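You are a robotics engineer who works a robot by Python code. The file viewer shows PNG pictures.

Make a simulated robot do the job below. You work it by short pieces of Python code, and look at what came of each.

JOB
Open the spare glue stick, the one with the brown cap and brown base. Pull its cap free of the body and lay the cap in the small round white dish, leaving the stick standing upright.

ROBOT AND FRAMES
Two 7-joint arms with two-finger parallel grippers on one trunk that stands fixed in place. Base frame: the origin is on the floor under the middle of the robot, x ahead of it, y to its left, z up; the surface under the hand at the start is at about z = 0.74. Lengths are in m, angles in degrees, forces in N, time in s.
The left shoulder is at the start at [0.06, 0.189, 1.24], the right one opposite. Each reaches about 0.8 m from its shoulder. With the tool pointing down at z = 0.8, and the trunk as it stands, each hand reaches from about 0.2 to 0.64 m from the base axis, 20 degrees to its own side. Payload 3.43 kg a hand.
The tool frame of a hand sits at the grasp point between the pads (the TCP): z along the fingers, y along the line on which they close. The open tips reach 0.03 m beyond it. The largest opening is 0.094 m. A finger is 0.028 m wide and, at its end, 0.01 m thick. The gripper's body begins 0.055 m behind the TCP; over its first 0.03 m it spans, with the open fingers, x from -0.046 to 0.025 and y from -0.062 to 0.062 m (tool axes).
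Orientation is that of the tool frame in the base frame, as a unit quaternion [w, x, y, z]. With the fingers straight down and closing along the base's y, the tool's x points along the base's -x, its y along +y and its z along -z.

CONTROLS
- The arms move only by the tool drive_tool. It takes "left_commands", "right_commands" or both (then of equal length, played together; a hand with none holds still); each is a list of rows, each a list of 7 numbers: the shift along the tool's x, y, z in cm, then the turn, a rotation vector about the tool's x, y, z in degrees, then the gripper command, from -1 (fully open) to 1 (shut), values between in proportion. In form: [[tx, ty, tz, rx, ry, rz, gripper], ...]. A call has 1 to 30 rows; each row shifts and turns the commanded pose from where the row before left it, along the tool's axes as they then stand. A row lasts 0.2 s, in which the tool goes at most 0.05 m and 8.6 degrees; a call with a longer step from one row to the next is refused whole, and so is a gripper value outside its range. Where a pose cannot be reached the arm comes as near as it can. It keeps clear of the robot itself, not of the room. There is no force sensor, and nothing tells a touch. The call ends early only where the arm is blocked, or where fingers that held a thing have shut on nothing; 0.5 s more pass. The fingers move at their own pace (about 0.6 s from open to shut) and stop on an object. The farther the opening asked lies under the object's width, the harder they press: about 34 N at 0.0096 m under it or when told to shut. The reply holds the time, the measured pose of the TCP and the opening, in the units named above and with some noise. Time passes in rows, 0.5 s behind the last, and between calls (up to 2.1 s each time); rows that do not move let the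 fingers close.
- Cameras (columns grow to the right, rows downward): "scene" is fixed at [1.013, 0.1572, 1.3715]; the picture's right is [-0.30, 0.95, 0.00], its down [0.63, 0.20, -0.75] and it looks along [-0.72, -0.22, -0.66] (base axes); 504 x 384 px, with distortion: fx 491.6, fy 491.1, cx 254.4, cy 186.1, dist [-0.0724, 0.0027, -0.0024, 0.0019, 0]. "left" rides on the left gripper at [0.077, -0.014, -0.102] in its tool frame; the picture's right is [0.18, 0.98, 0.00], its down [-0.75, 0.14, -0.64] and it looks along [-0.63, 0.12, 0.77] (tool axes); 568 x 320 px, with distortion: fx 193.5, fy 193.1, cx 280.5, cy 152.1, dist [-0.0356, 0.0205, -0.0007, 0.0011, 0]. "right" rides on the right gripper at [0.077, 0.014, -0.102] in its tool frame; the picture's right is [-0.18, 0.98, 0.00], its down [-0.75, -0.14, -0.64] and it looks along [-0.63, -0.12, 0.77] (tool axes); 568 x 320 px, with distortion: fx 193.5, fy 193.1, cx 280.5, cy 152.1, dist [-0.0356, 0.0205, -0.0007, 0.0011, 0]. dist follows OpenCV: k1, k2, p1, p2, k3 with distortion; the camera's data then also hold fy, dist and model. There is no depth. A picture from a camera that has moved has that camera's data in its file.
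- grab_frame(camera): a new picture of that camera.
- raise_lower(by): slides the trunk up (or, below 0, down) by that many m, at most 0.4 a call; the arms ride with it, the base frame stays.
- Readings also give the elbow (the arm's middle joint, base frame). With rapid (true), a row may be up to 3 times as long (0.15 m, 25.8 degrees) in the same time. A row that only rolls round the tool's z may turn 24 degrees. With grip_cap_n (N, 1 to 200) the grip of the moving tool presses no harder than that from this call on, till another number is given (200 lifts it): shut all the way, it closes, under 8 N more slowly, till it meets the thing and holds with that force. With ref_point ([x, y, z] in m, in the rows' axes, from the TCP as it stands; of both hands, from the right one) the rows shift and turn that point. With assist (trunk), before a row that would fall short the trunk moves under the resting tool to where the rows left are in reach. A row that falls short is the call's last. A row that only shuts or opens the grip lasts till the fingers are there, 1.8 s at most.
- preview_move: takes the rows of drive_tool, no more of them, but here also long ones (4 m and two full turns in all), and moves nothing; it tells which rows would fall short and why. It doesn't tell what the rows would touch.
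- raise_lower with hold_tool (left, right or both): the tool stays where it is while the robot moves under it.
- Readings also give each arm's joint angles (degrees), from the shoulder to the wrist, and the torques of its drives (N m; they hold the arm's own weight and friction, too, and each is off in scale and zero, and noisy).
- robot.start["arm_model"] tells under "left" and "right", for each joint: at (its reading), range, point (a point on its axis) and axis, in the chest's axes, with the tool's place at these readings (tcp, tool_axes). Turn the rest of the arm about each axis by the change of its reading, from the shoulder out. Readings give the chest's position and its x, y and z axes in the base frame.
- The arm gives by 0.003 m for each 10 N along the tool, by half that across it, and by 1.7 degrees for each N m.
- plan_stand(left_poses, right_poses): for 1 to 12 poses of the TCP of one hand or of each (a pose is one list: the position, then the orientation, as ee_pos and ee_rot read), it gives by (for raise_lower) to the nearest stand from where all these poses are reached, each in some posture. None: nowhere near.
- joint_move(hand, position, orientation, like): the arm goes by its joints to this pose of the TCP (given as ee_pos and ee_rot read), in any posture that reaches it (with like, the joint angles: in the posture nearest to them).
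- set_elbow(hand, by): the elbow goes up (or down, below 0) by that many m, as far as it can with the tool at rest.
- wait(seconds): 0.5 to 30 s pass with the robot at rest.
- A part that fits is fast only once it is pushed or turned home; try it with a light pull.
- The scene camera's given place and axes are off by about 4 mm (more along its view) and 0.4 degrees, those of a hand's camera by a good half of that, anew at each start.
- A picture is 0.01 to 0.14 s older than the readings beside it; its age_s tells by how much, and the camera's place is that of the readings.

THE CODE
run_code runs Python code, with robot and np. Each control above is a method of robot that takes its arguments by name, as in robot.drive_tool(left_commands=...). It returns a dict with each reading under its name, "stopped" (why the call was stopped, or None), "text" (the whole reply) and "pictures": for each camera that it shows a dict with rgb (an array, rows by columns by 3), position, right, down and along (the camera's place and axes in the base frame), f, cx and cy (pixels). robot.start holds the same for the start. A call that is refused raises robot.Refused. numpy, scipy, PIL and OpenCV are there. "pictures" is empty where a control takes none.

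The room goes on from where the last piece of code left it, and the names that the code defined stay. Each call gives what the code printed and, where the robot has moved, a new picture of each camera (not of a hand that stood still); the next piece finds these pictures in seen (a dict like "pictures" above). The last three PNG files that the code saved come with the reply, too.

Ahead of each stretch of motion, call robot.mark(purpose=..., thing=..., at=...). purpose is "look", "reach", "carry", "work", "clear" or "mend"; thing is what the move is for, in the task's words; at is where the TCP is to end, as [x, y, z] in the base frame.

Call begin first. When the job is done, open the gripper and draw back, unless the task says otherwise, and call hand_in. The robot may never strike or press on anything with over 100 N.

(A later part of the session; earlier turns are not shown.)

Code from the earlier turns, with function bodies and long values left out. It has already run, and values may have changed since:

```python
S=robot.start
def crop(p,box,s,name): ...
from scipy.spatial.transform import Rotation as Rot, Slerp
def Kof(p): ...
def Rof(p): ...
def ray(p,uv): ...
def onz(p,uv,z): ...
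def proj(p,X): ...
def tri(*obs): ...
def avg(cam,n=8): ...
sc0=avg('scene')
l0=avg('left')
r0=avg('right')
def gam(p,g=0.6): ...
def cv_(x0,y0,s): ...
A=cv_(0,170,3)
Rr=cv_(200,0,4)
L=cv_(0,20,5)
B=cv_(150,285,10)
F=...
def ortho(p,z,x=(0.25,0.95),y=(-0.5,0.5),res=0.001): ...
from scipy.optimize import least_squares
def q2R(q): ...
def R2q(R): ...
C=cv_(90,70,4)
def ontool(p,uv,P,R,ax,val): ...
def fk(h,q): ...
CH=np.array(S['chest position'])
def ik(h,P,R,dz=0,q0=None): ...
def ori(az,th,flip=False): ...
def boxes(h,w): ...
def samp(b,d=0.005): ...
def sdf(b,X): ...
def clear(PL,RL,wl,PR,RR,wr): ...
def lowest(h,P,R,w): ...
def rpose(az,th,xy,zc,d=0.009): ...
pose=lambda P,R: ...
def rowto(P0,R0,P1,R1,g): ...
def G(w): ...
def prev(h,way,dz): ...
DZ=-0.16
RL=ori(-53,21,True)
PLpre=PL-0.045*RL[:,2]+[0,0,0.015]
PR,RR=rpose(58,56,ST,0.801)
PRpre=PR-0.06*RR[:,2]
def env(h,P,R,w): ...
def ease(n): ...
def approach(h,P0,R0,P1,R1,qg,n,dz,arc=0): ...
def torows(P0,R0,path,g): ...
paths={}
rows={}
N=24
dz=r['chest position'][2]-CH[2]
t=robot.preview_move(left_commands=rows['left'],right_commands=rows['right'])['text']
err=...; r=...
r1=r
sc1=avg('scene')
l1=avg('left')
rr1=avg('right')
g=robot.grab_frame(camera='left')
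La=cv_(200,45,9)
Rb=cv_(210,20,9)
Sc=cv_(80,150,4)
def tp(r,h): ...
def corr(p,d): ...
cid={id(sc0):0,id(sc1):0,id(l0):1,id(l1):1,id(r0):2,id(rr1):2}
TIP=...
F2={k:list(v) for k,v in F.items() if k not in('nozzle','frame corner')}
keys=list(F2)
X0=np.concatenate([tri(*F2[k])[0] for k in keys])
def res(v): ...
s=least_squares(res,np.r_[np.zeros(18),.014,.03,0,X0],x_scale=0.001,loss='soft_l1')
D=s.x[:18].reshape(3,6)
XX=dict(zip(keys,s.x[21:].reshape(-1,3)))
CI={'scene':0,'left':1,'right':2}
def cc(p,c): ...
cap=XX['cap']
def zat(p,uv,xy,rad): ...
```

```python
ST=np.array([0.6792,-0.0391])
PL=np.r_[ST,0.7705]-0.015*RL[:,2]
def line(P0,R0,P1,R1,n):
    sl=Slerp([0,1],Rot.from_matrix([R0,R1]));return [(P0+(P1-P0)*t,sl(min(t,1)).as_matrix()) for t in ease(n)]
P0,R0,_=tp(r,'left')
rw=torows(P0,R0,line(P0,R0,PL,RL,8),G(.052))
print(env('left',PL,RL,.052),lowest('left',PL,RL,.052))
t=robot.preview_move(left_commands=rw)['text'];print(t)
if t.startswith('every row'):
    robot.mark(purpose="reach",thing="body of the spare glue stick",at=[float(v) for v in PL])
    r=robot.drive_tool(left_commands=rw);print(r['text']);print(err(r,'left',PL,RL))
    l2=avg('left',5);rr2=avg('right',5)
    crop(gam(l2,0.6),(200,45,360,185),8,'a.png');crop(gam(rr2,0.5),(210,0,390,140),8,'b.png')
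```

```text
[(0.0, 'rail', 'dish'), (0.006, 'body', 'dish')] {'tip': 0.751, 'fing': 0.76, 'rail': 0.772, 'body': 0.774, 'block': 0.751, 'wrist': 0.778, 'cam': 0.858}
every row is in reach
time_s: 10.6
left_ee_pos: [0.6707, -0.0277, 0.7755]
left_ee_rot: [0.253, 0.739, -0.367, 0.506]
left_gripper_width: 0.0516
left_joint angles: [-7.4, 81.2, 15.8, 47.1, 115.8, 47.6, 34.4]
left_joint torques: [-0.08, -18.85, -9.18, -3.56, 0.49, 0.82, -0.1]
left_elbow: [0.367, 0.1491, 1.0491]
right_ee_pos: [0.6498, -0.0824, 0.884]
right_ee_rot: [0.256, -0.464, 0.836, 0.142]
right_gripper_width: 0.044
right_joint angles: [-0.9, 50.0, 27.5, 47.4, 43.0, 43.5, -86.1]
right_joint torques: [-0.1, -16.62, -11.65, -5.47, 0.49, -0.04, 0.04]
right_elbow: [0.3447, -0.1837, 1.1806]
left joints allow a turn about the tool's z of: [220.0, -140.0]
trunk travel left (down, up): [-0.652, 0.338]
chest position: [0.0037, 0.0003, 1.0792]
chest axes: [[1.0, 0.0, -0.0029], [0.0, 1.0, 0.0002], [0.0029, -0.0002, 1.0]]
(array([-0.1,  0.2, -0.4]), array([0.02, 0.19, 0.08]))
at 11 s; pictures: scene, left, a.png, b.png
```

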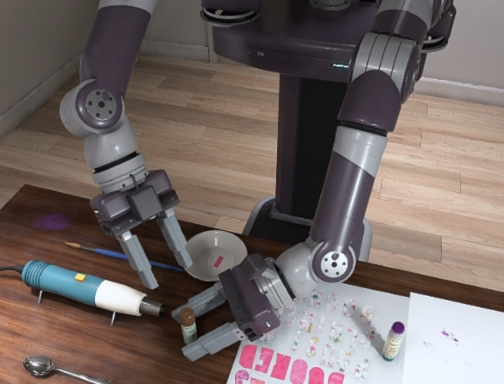

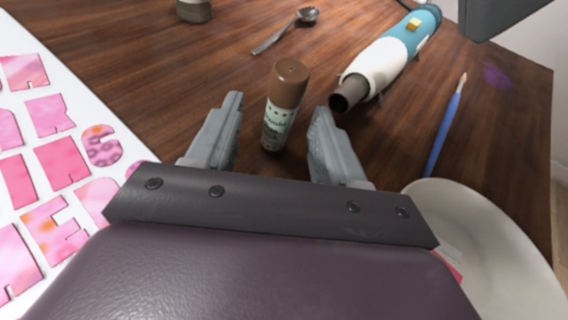

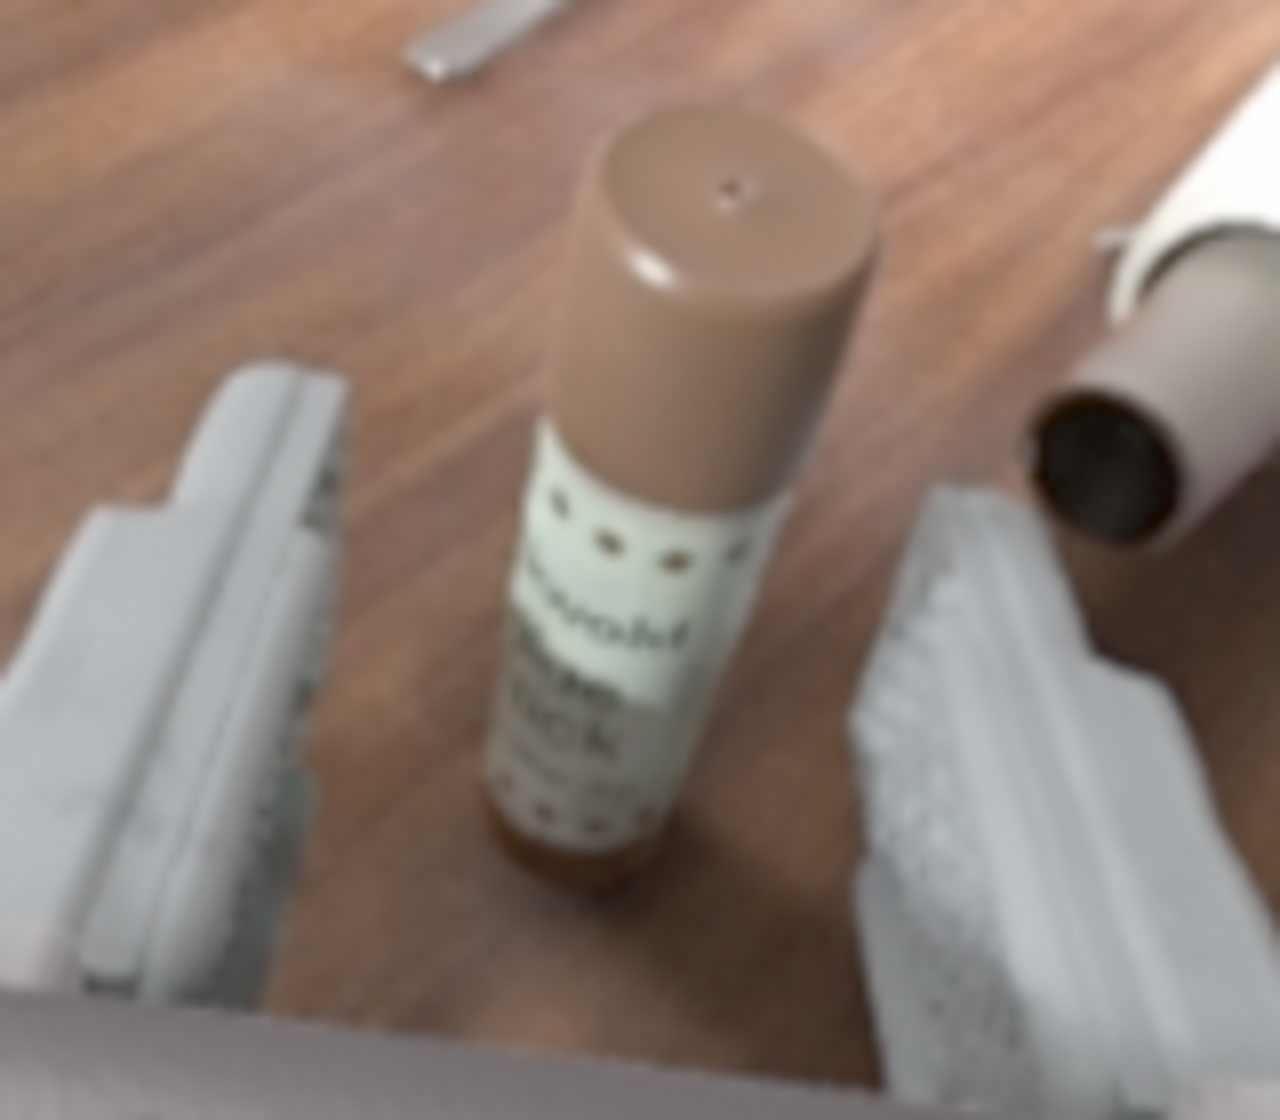

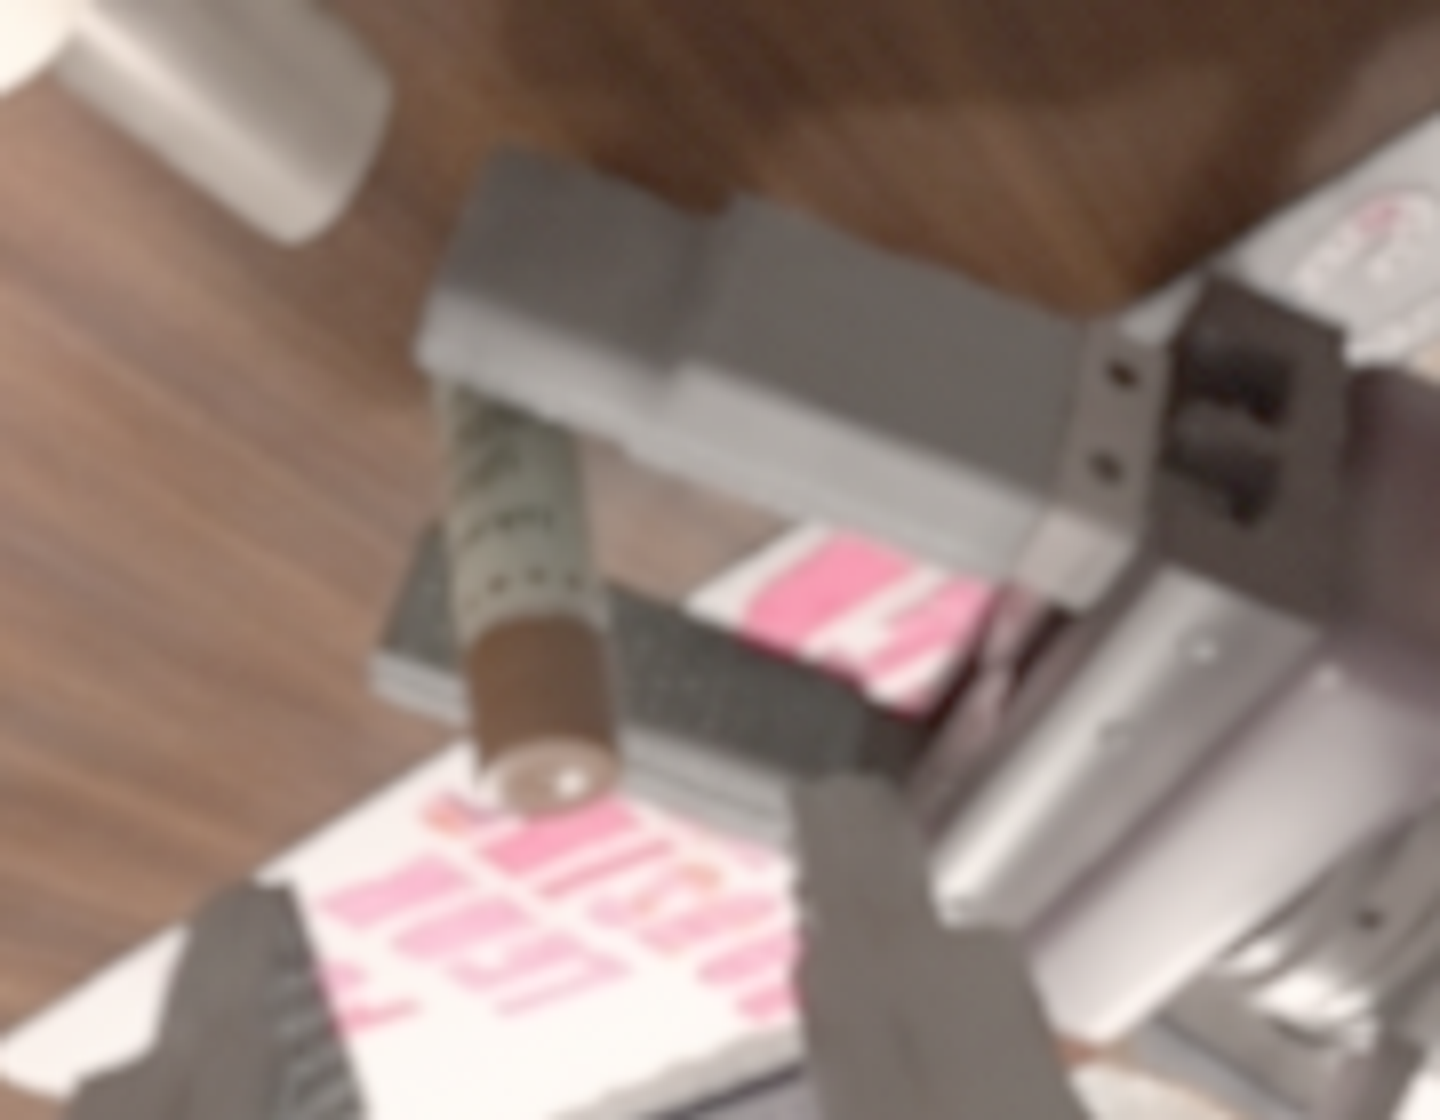

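```python
P0,R0,_=tp(r,'left')
print('cap top in left tool',R0.T@(onz(cc(l2,'left'),cv_(200,45,8)(731,188),0.8168)-P0))
robot.mark(purpose="reach",thing="body of the spare glue stick",at=[float(v) for v in PL])
r=robot.drive_tool(left_commands=[[0,0,0,0,0,0,1]],grip_cap_n=32);print(r['text'])
l3=avg('left',5);rr3=avg('right',5)
crop(gam(l3,0.6),(200,45,360,185),8,'a.png');crop(gam(rr3,0.5),(210,0,390,140),8,'b.png')
```

```text
cap top in left tool [0.0445 0.0013 0.0005]
time_s: 11.1
left_ee_pos: [0.6708, -0.028, 0.7753]
left_ee_rot: [0.25, 0.737, -0.368, 0.509]
left_gripper_width: 0.0177
left_joint angles: [-7.5, 81.2, 15.9, 47.0, 116.2, 47.6, 33.7]
left_joint torques: [-0.29, -18.45, -8.85, -3.78, 0.4, 0.78, -0.11]
left_elbow: [0.3668, 0.147, 1.0525]
right_ee_pos: [0.6497, -0.0825, 0.884]
right_ee_rot: [0.256, -0.464, 0.836, 0.142]
right_gripper_width: 0.044
right_joint angles: [-0.9, 50.0, 27.5, 47.4, 43.0, 43.5, -86.1]
right_joint torques: [0.07, -16.58, -11.98, -5.48, 0.46, -0.08, 0.03]
right_elbow: [0.3447, -0.1837, 1.1806]
left joints allow a turn about the tool's z of: [220.0, -140.0]
trunk travel left (down, up): [-0.652, 0.338]
chest position: [0.0037, 0.0002, 1.0793]
chest axes: [[1.0, 0.0, -0.0028], [0.0, 1.0, 0.0002], [0.0028, -0.0002, 1.0]]
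at 11 s; pictures: scene, left, a.png, b.png
```

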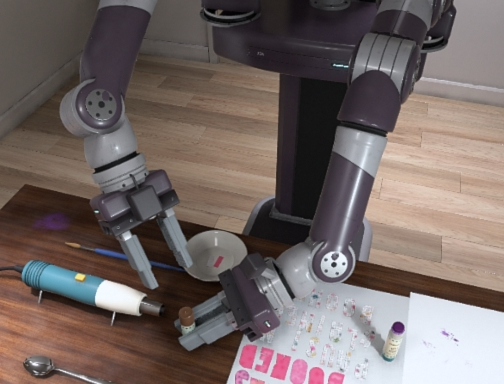

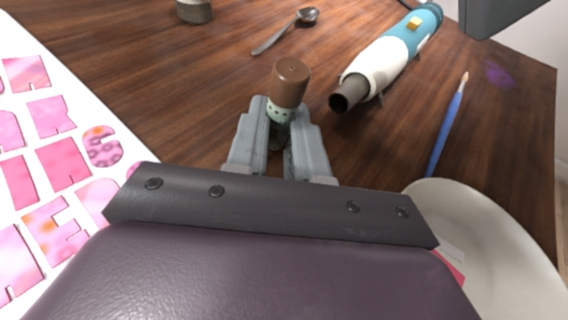

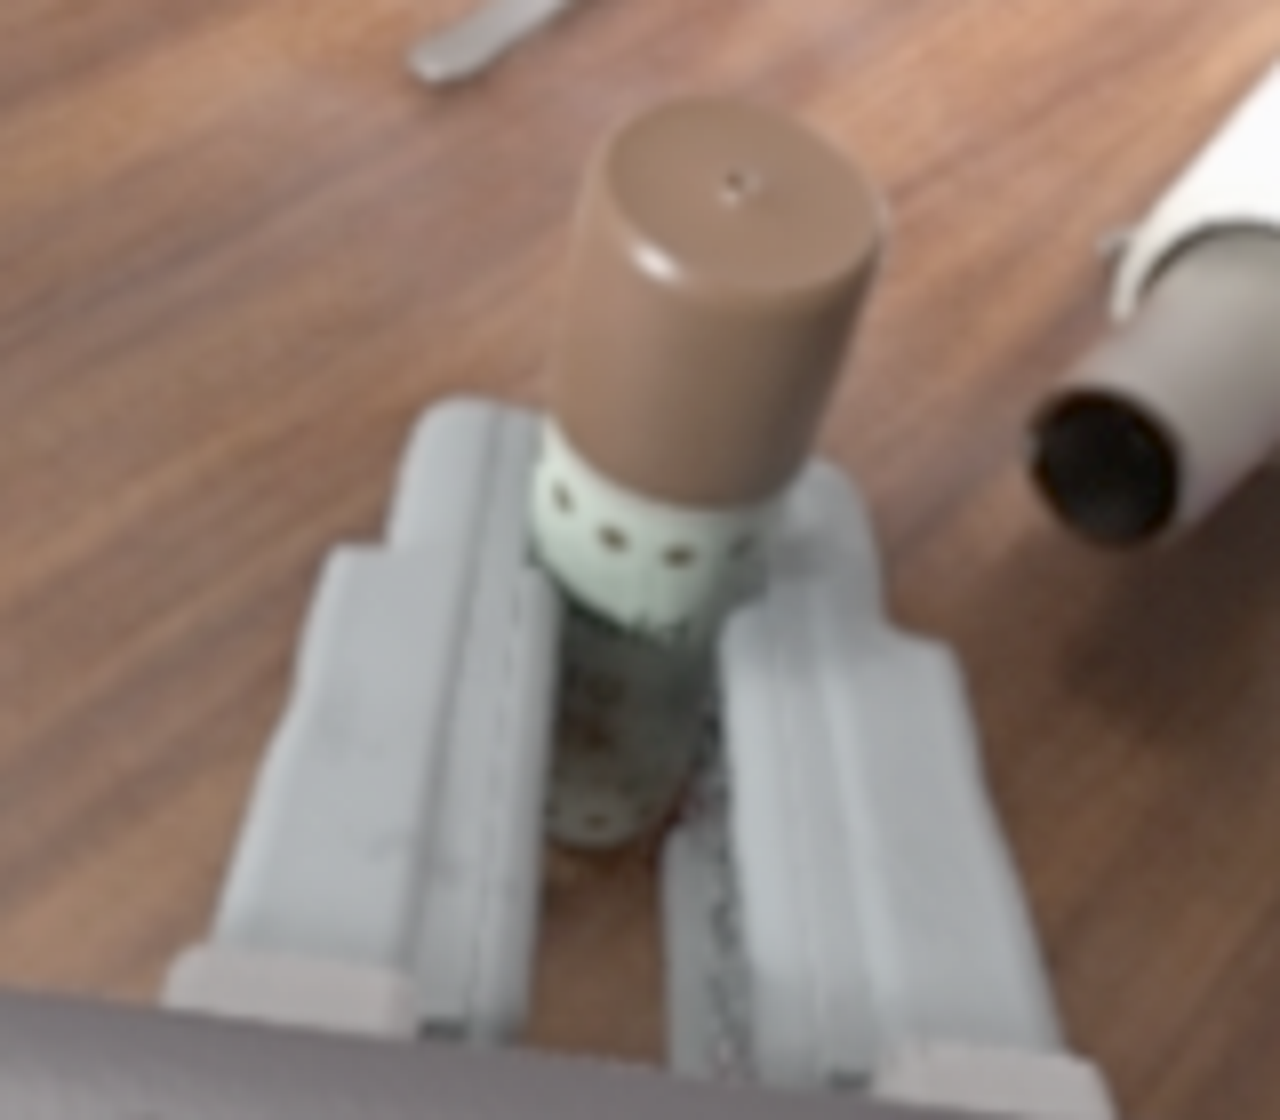

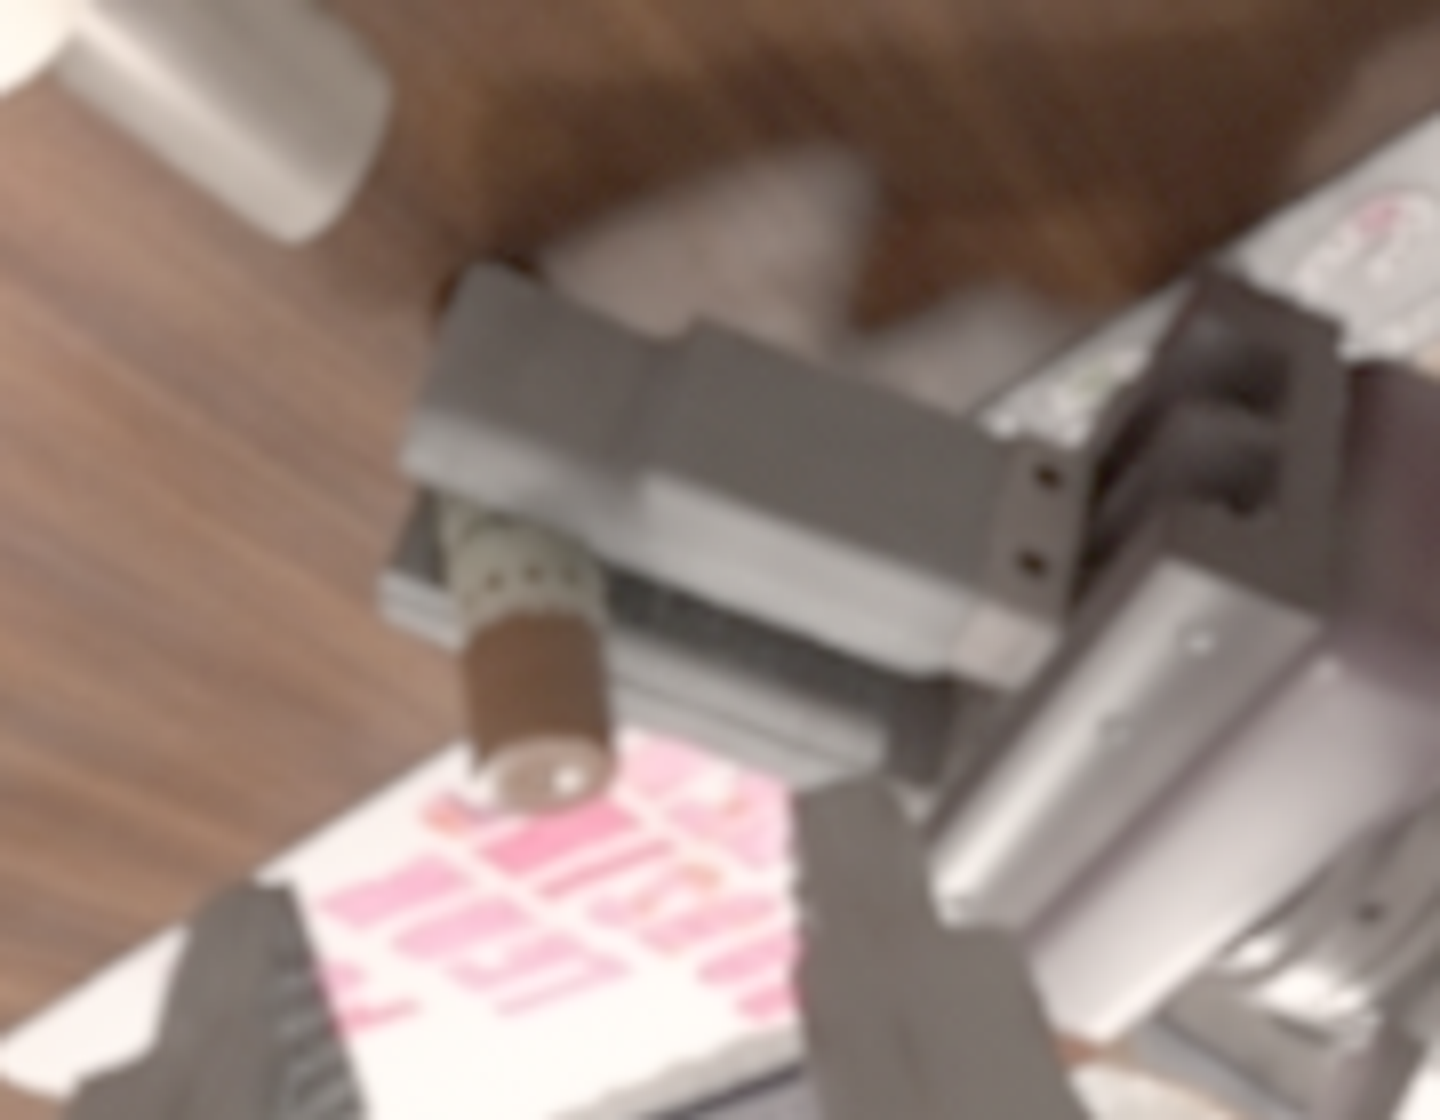

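```python
ST=np.array([0.6792,-0.0397])
PR,RR=rpose(58,56,ST,0.7993,d=0.0075)
Pl,Rl_,wl=tp(r,'left')
c=clear(Pl,Rl_,wl,PR,RR,.036);print(c,env('right',PR,RR,.036))
P0,R0,_=tp(r,'right')
rw=torows(P0,R0,line(P0,R0,PR,RR,8),G(.036))
t=robot.preview_move(right_commands=rw)['text'];print(t)
if t.startswith('every row') and c[0][0]>0.002:
    robot.mark(purpose="reach",thing="brown cap of the spare glue stick",at=[float(v) for v in PR])
    r=robot.drive_tool(right_commands=rw);print(r['text']);print(err(r,'right',PR,RR))
    l4=avg('left',5);rr4=avg('right',5)
    crop(gam(l4,0.6),(200,0,400,160),7,'a.png');crop(gam(rr4,0.5),(200,50,380,200),8,'b.png')
```

```text
((0.0027, 'fing', 'tip'), (0.0241, 'rail', 'tip')) [(0.003, 'tip', 'stick'), (0.003, 'tip', 'stick')]
every row is in reach
time_s: 13.0
left_ee_pos: [0.6707, -0.0278, 0.7752]
left_ee_rot: [0.25, 0.738, -0.368, 0.508]
left_gripper_width: 0.0177
left_joint angles: [-7.5, 81.1, 16.0, 47.1, 116.1, 47.7, 33.8]
left_joint torques: [-0.05, -17.67, -9.19, -3.92, 0.37, 0.75, -0.1]
left_elbow: [0.3668, 0.147, 1.0525]
right_ee_pos: [0.6729, -0.052, 0.8319]
right_ee_rot: [0.254, -0.465, 0.836, 0.142]
right_gripper_width: 0.0362
right_joint angles: [-4.2, 65.3, 20.7, 37.0, 41.3, 43.2, -81.3]
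right_joint torques: [0.2, -17.89, -11.79, -5.32, 0.51, -0.17, 0.03]
right_elbow: [0.364, -0.164, 1.1227]
right joints allow a turn about the tool's z of: [250.0, -100.0]
trunk travel left (down, up): [-0.652, 0.338]
chest position: [0.0039, 0.0004, 1.0792]
chest axes: [[1.0, 0.0, -0.003], [0.0, 1.0, 0.0001], [0.003, -0.0001, 1.0]]
(array([ 0.4, -1.6, -0.1]), array([-0.1 ,  0.14,  0.19]))
at 13 s; pictures: scene, right, a.png, b.png
```

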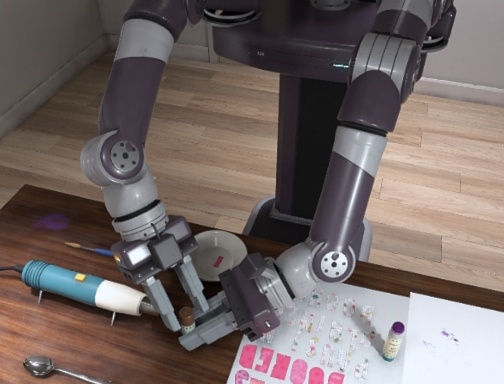

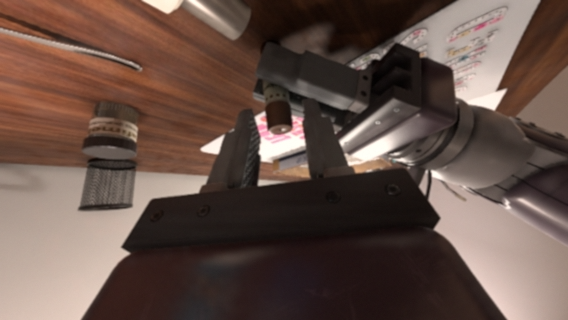

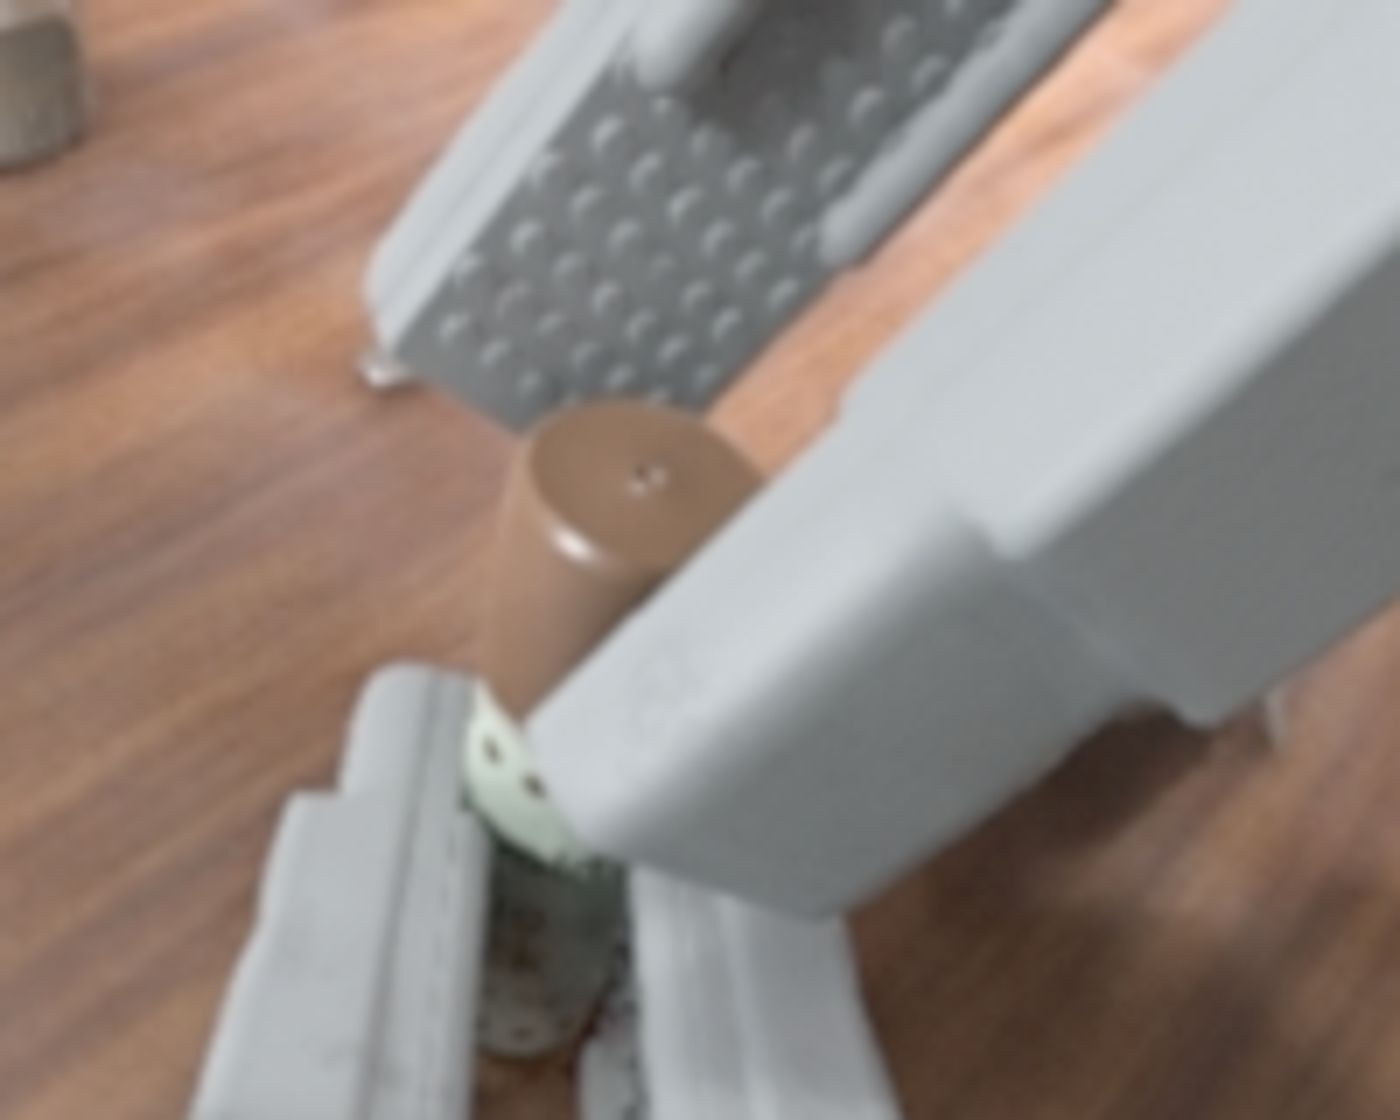

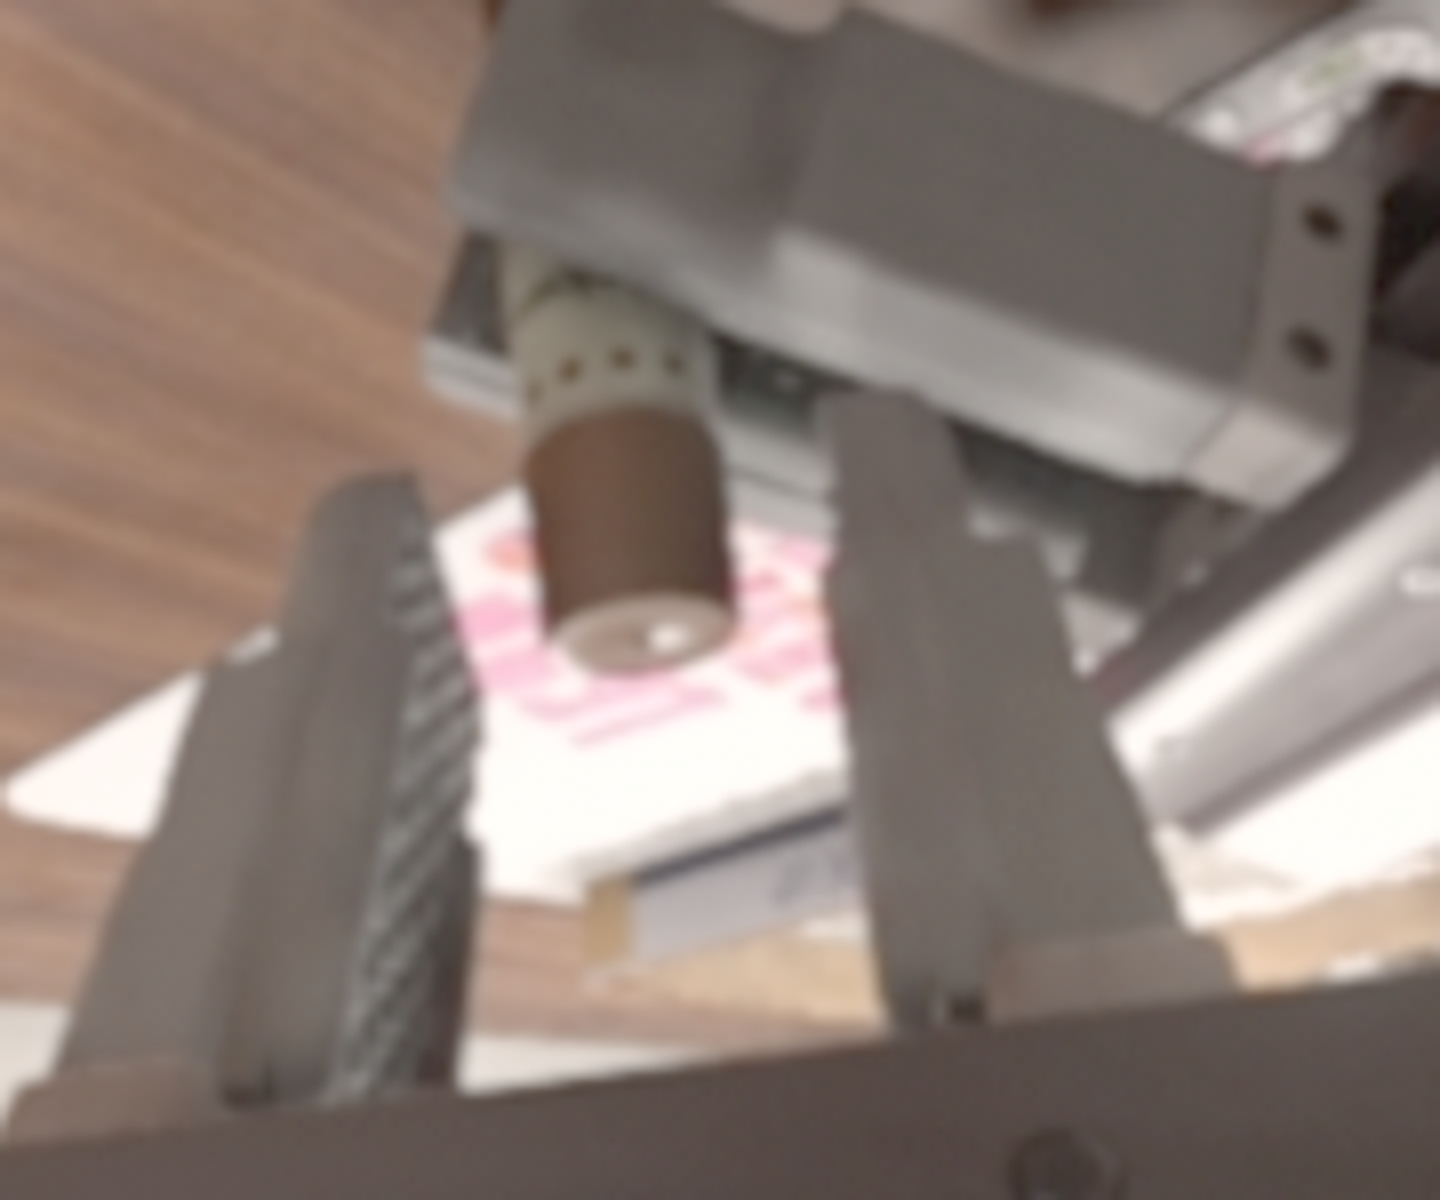

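```python
L4=cv_(200,0,7);R4=cv_(200,50,8)
Pr,Rr_,wr=tp(r,'right');a=cc(l4,'left');b=cc(rr4,'right')
X,e=tri((a,L4(643,476)),(b,R4(643,634)));print(X,e,'in tool',Rr_.T@(X-Pr),'rim centre',Rr_.T@(X-[0,0,.0185]-Pr))
print('far -x corner',ontool(a,L4(393,352),Pr,Rr_,1,-wr/2-.001),'near -x',ontool(a,L4(522,730),Pr,Rr_,1,wr/2+.001))
Y,e=tri((a,L4(393,352)),(b,R4(480,700)));print(Y,e,Rr_.T@(Y-Pr))
print('rim',zat(b,R4(625,406),X[:2],.01),'low corner',Pr+Rr_@[.0134,0,.029])
print([(proj(b,Pr+Rr_@[.0134,s*(wr/2+.001),.029])[0]-[199.5,49.5])*8 for s in(-1,1)])
```

```text
[ 0.6799 -0.0419  0.817 ] [0.0006, 0.0006] in tool [-0.0019 -0.0006  0.0192] rim centre [ 0.0084 -0.0006  0.0345]
far -x corner [-0.0119 -0.0191  0.0295] near -x [-0.0114  0.0191  0.0308]
[ 0.7035 -0.0398  0.8148] [0.001, 0.001] [-0.0125 -0.0196  0.0289]
rim [ 0.6734 -0.0495  0.7996] low corner [ 0.6755 -0.0477  0.8004]
[array([420.1347, 465.6813]), array([830.3576, 393.5536])]
at 13 s; pictures: none, as the robot has not moved
```

```python
r=robot.drive_tool(right_commands=[[0,0,0,0,0,0,1]],grip_cap_n=32);print(r['right_gripper_width'],r['right_ee_pos'],r['left_ee_pos'])
Pg,Rg,wg=tp(r,'right')
if 0.014<wg<0.022:
    ups=[0.001,0.003,0.006,0.009,0.0125,0.016,0.021,0.027,0.033,0.038,0.04]
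    rw=torows(Pg,Rg,[(Pg+[0,0,u],Rg) for u in ups],1)
    robot.mark(purpose="work",thing="brown cap of the spare glue stick",at=[float(v) for v in Pg+[0,0,.04]])
    r=robot.drive_tool(right_commands=rw);print(r['text'])
    l5=avg('left',5);rr5=avg('right',5);sc5=avg('scene',5)
    crop(gam(l5,0.6),(200,0,400,170),6,'a.png');crop(gam(rr5,0.5),(200,0,380,170),7,'b.png');crop(gam(sc5,0.7),(130,210,290,370),7,'c.png')
```

```text
0.0195 [0.6732, -0.0523, 0.8321] [0.6708, -0.0279, 0.7752]
time_s: 16.3
left_ee_pos: [0.6709, -0.0277, 0.7753]
left_ee_rot: [0.249, 0.738, -0.368, 0.508]
left_gripper_width: 0.0177
left_joint angles: [-7.5, 81.2, 15.9, 47.1, 116.1, 47.6, 33.8]
left_joint torques: [-0.38, -18.27, -9.19, -3.97, 0.38, 0.82, -0.11]
left_elbow: [0.3677, 0.1491, 1.0498]
right_ee_pos: [0.6715, -0.052, 0.8715]
right_ee_rot: [0.255, -0.464, 0.836, 0.142]
right_gripper_width: 0.0192
right_joint angles: [-4.2, 59.8, 20.7, 39.9, 39.5, 45.2, -78.8]
right_joint torques: [0.43, -16.99, -12.3, -6.01, 0.41, -0.1, 0.03]
right_elbow: [0.3578, -0.1674, 1.1506]
right joints allow a turn about the tool's z of: [250.0, -100.0]
trunk travel left (down, up): [-0.652, 0.338]
chest position: [0.0038, 0.0004, 1.0792]
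chest axes: [[1.0, 0.0, -0.003], [0.0, 1.0, 0.0001], [0.003, -0.0001, 1.0]]
at 16 s; pictures: scene, right, a.png, b.png, c.png
```

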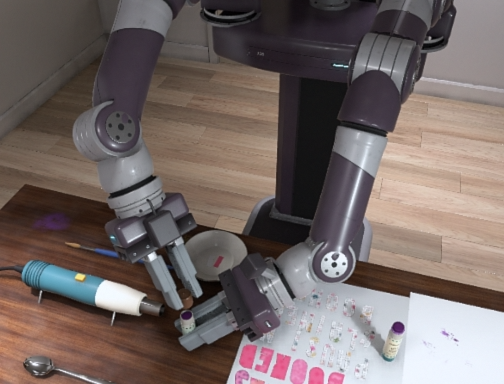

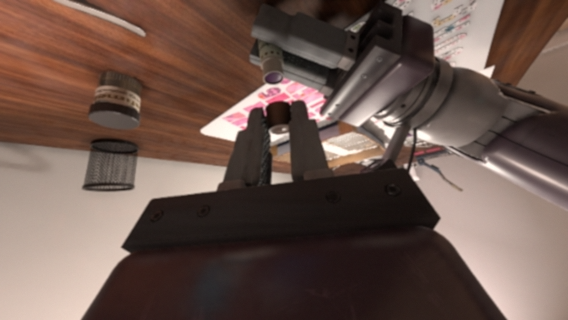

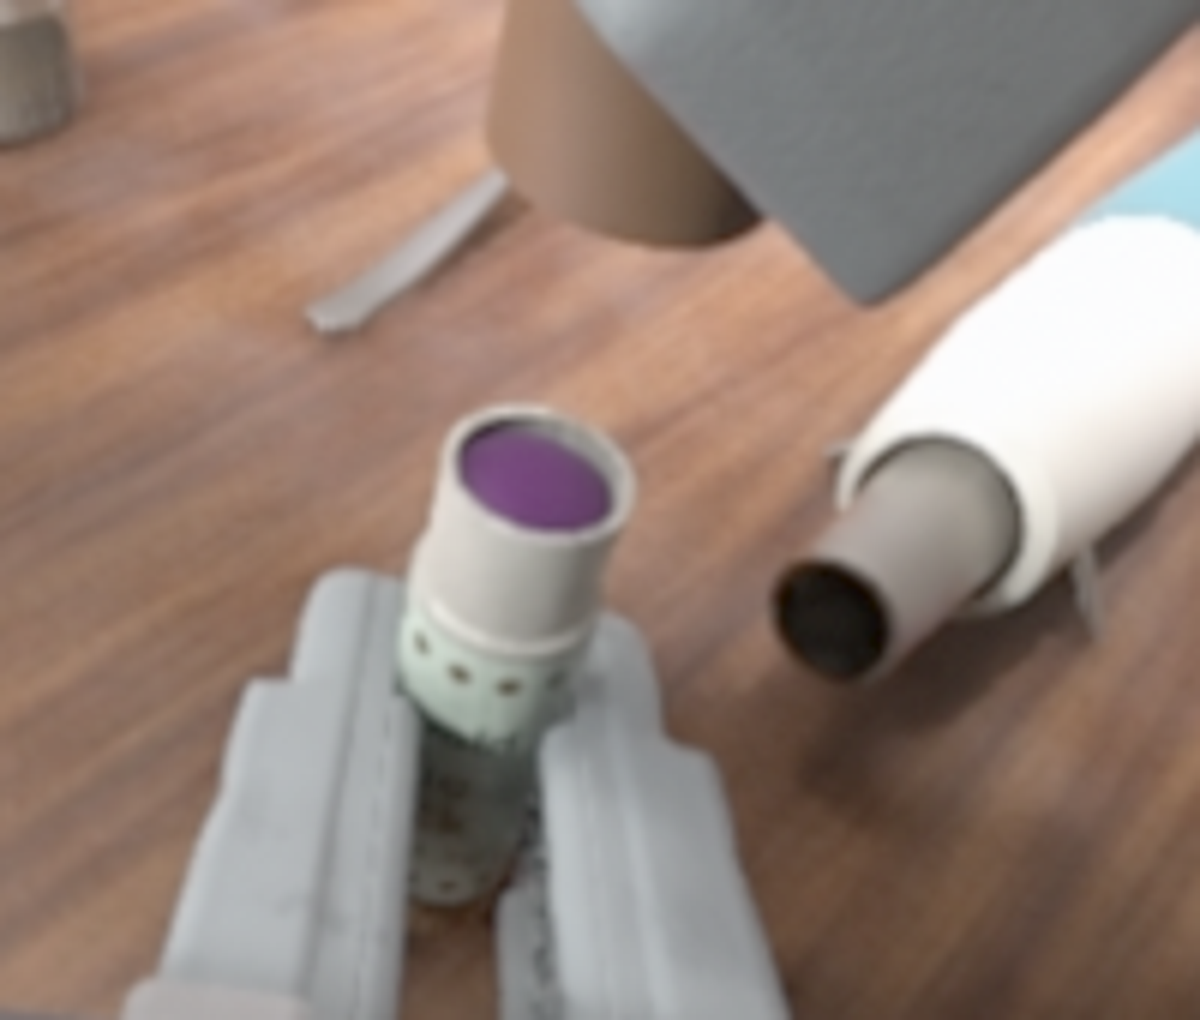

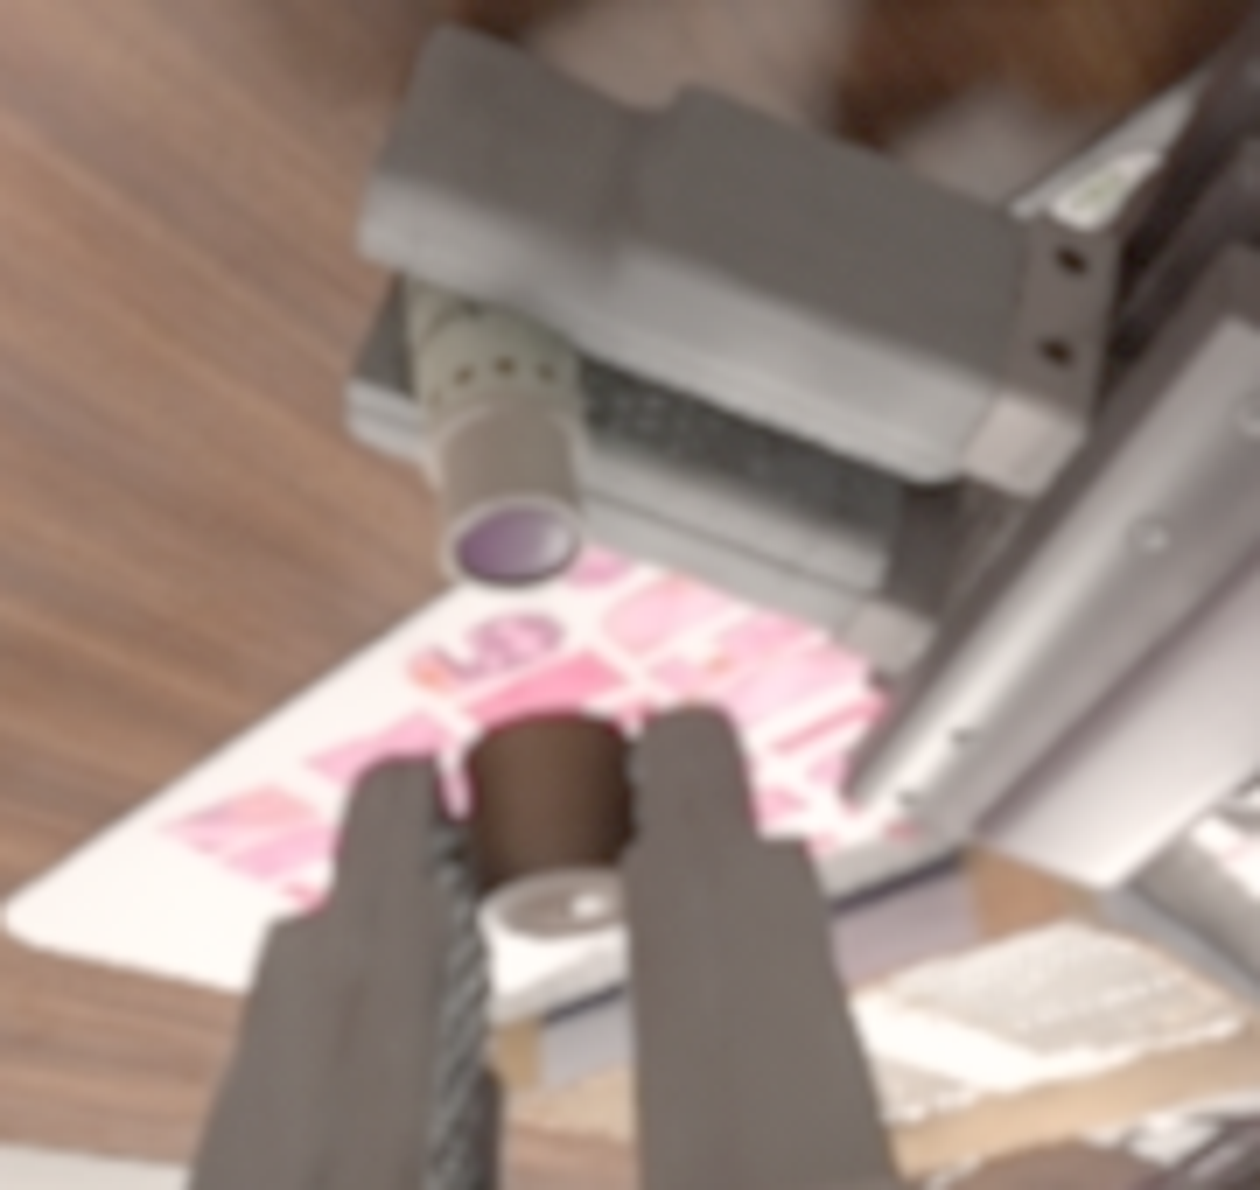

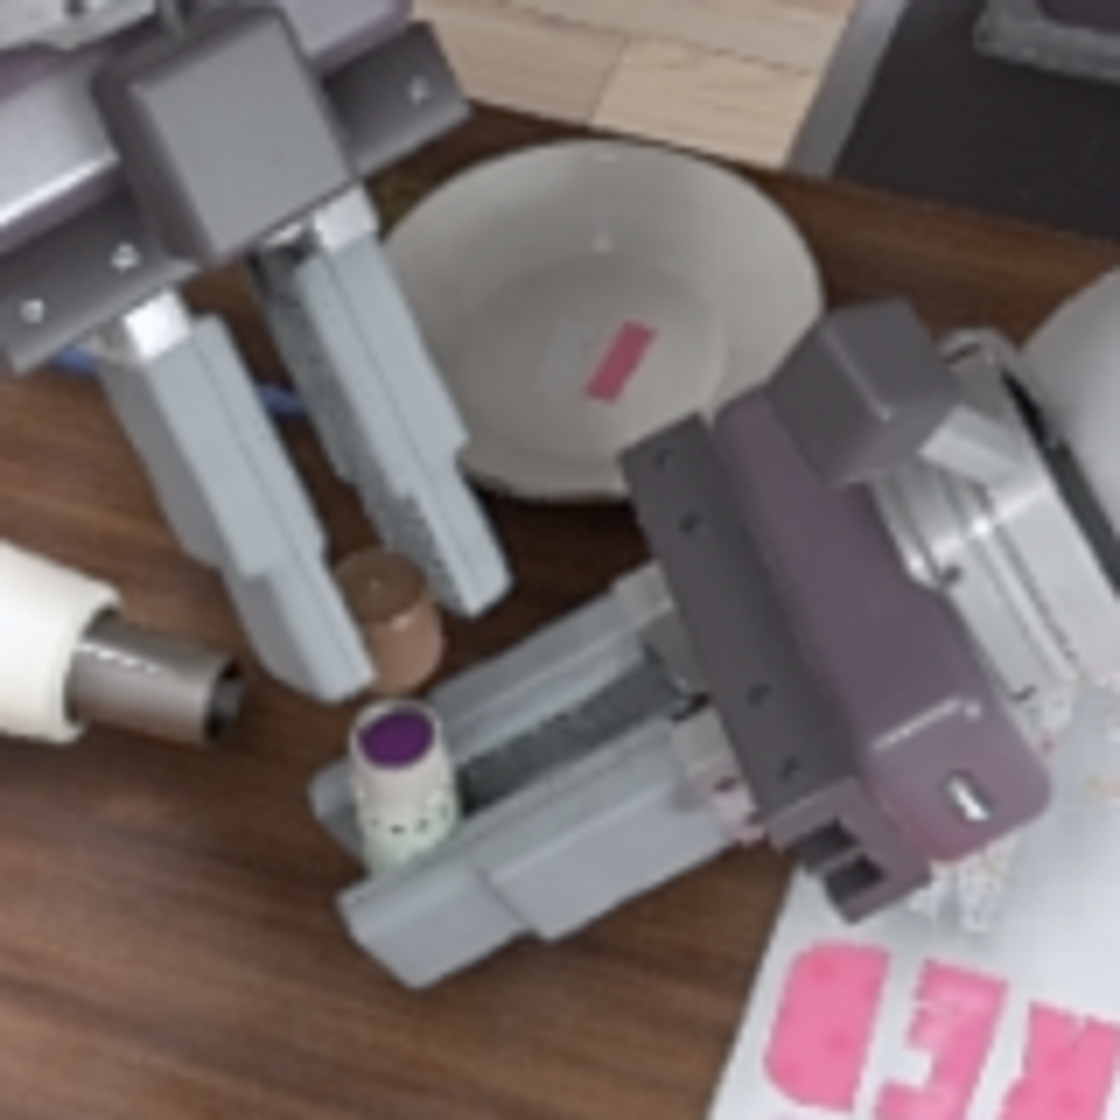

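```python
def fitcirc(obs,x0):
    def f(v): return [ (np.linalg.norm(onz(p,uv,v[2])[:2]-v[:2])-v[3])*1000 for p,uv in obs]
    s=least_squares(f,x0,x_scale=.001);return s.x,s.fun.round(1)
s0,q0,k0=cc(sc0,'scene'),cc(r0,'right'),cc(l0,'left');S5=cv_(130,210,7)
print('rim',fitcirc([(s0,A(*q)) for q in [(542,260),(744,255),(645,180),(640,336)]]+[(q0,Rr(*q)) for q in [(483,325),(615,198),(706,285),(545,414)]]+[(k0,L(*q)) for q in [(711,290),(810,203),(990,325),(800,440)]]+[(cc(l1,'left'),q) for q in [(385,150),(468,232)]]+[(cc(l3,'left'),(432,178))],[.53,-.058,.768,.055]))
print('floor',fitcirc([(s0,A(*q)) for q in [(590,275),(702,270),(645,231),(645,316)]]+[(q0,Rr(*q)) for q in [(527,315),(597,246),(646,297),(570,364)]]+[(k0,L(*q)) for q in [(802,315),(855,263),(958,360)]],[.53,-.058,.747,.03]))
Pr,Rr_,wr=tp(r,'right');b=cc(rr5,'right');R5=cv_(200,0,7)
X,e=tri((cc(sc5,'scene'),S5(376,586)),(b,R5(563,904)));print(X,e,'cap top in tool',Rr_.T@(X-Pr))
print('rim',zat(b,R5(548,711),X[:2],.0102),zat(cc(l5,'left'),cv_(200,0,6)(620,240),X[:2],.0102),'TCP',Pr)
off=np.array([X[0],X[1],0.8385])-Pr;print(off)
DISH=np.array([0.530,-0.057])
PDpre=np.r_[DISH,0.7477+0.022]-off
def bez(pts,n):
    out=[]
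    for t in ease(n):
        p=[np.array(q,float) for q in pts]
        while len(p)>1:p=[a+(b-a)*t for a,b in zip(p,p[1:])]
        out.append(p[0])
    return out
pathR=[(P,Rr_) for P in bez([Pr,Pr+[-.07,-.015,0.004],PDpre+[0,0,.07],PDpre],14)]
Pl,Rl_,wl=tp(r,'left')
for P,R in pathR[1::2]: print(P,clear(Pl,Rl_,.05,P,R,.02)[0],env('right',P,R,.02))
print(robot.preview_move(right_commands=torows(Pr,Rr_,pathR+[(PDpre-[0,0,.024],Rr_)],1))['text'])
```

```text
rim (array([ 0.5284, -0.0601,  0.7635,  0.0549]), array([ 0. ,  0.2,  0.3,  1.9,  0.7, -0.6,  0.3,  1.2,  0.3, -0.1, -1.7, -0.2, -1. ,  1.1, -2.5]))
floor (array([ 0.5294, -0.0596,  0.7487,  0.0305]), array([-0.3,  1. , -0.1,  0.3,  0.3, -0.2, -0.1,  0.2, -0.1,  0.1, -1.1]))
[ 0.6779 -0.0401  0.8566] [0.0, 0.0] cap top in tool [-0.0029  0.0009  0.0199]
rim [ 0.671  -0.0477  0.8393] [ 0.6722 -0.0316  0.8391] TCP [ 0.6715 -0.052   0.8715]
[ 0.0064  0.0119 -0.033 ]
[ 0.6541 -0.0554  0.8723] (0.0322, 'cam', 'fing') [(0.017, 'tip', 'stick'), (0.024, 'tip', 'stick')]
[ 0.6246 -0.0602  0.8725] (0.0279, 'rail', 'tip') [(0.028, 'tip', 'stick'), (0.04, 'tip', 'gun')]
[ 0.5887 -0.0645  0.8691] (0.0219, 'body', 'tip') [(0.04, 'tip', 'gun'), (0.053, 'tip', 'stick')]
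[ 0.5559 -0.0672  0.8585] (0.0305, 'body', 'tip') [(0.053, 'tip', 'dish'), (0.053, 'tip', 'dish')]
[ 0.5342 -0.0685  0.8401] (0.0366, 'rail', 'tip') [(0.034, 'tip', 'dish'), (0.034, 'tip', 'dish')]
[ 0.5252 -0.0689  0.8186] (0.044, 'rail', 'tip') [(0.013, 'tip', 'dish'), (0.013, 'tip', 'dish')]
[ 0.5236 -0.0689  0.8027] (0.0459, 'rail', 'tip') [(-0.003, 'tip', 'dish'), (-0.003, 'tip', 'dish')]
every row is in reach
at 16 s; pictures: scene
```

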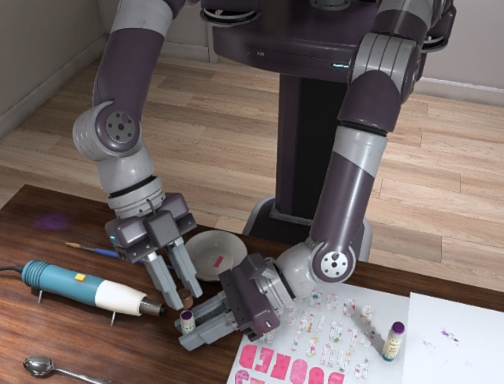

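```python
DISH=np.array([0.5298,-0.0585]);off=np.array([X[0],X[1],0.8388])-Pr
PD=np.r_[DISH,0.7482]-off
pts=bez([Pr,Pr+[-.09,-.018,0.004],PD+[0,0,.10],PD+[0,0,.04],PD],18)
rw=torows(Pr,Rr_,[(P,Rr_) for P in pts],1)
print(np.array(pts)[8:]+off)
t=robot.preview_move(right_commands=rw)['text'];print(t)
if t.startswith('every row'):
    robot.mark(purpose="carry",thing="brown cap, into the small round white dish",at=[float(v) for v in PD])
    r=robot.drive_tool(right_commands=rw);print(r['text']);print(err(r,'right',PD,Rr_))
    l6=avg('left',5);rr6=avg('right',6);sc6=avg('scene',5)
    crop(gam(l6,0.7),(380,140,568,320),6,'a.png');crop(gam(rr6,0.6),(170,40,400,190),6,'b.png');crop(gam(sc6,0.7),(160,200,280,300),10,'c.png')
```

```text
[[ 0.5536 -0.0573  0.825 ]
 [ 0.5448 -0.0578  0.8165]
 [ 0.5385 -0.0582  0.8065]
 [ 0.5343 -0.0584  0.7957]
 [ 0.5319 -0.0584  0.7848]
 [ 0.5306 -0.0585  0.7745]
 [ 0.53   -0.0585  0.7654]
 [ 0.5298 -0.0585  0.7579]
 [ 0.5298 -0.0585  0.7522]
 [ 0.5298 -0.0585  0.7482]]
every row is in reach
time_s: 20.2
left_ee_pos: [0.6708, -0.0277, 0.7754]
left_ee_rot: [0.249, 0.737, -0.368, 0.509]
left_gripper_width: 0.0177
left_joint angles: [-7.4, 81.3, 15.8, 47.0, 116.0, 47.6, 33.9]
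left_joint torques: [-0.11, -17.47, -9.64, -4.16, 0.33, 0.86, -0.07]
left_elbow: [0.3677, 0.1491, 1.0498]
right_ee_pos: [0.5233, -0.0692, 0.7827]
right_ee_rot: [0.256, -0.464, 0.836, 0.144]
right_gripper_width: 0.0192
right_joint angles: [-3.2, 30.7, 63.3, 56.0, 73.5, 28.5, -121.2]
right_joint torques: [-0.14, -12.58, -9.33, -3.69, 0.22, 0.15, 0.0]
right_elbow: [0.2983, -0.1735, 1.1716]
right joints allow a turn about the tool's z of: [320.0, -70.0]
trunk travel left (down, up): [-0.652, 0.338]
chest position: [0.0033, 0.0003, 1.0793]
chest axes: [[1.0, 0.0, -0.0025], [0.0, 1.0, 0.0002], [0.0025, -0.0002, 1.0]]
(array([-0.1,  1.2,  1.8]), array([0.24, 0.01, 0.04]))
at 20 s; pictures: scene, right, a.png, b.png, c.png
```

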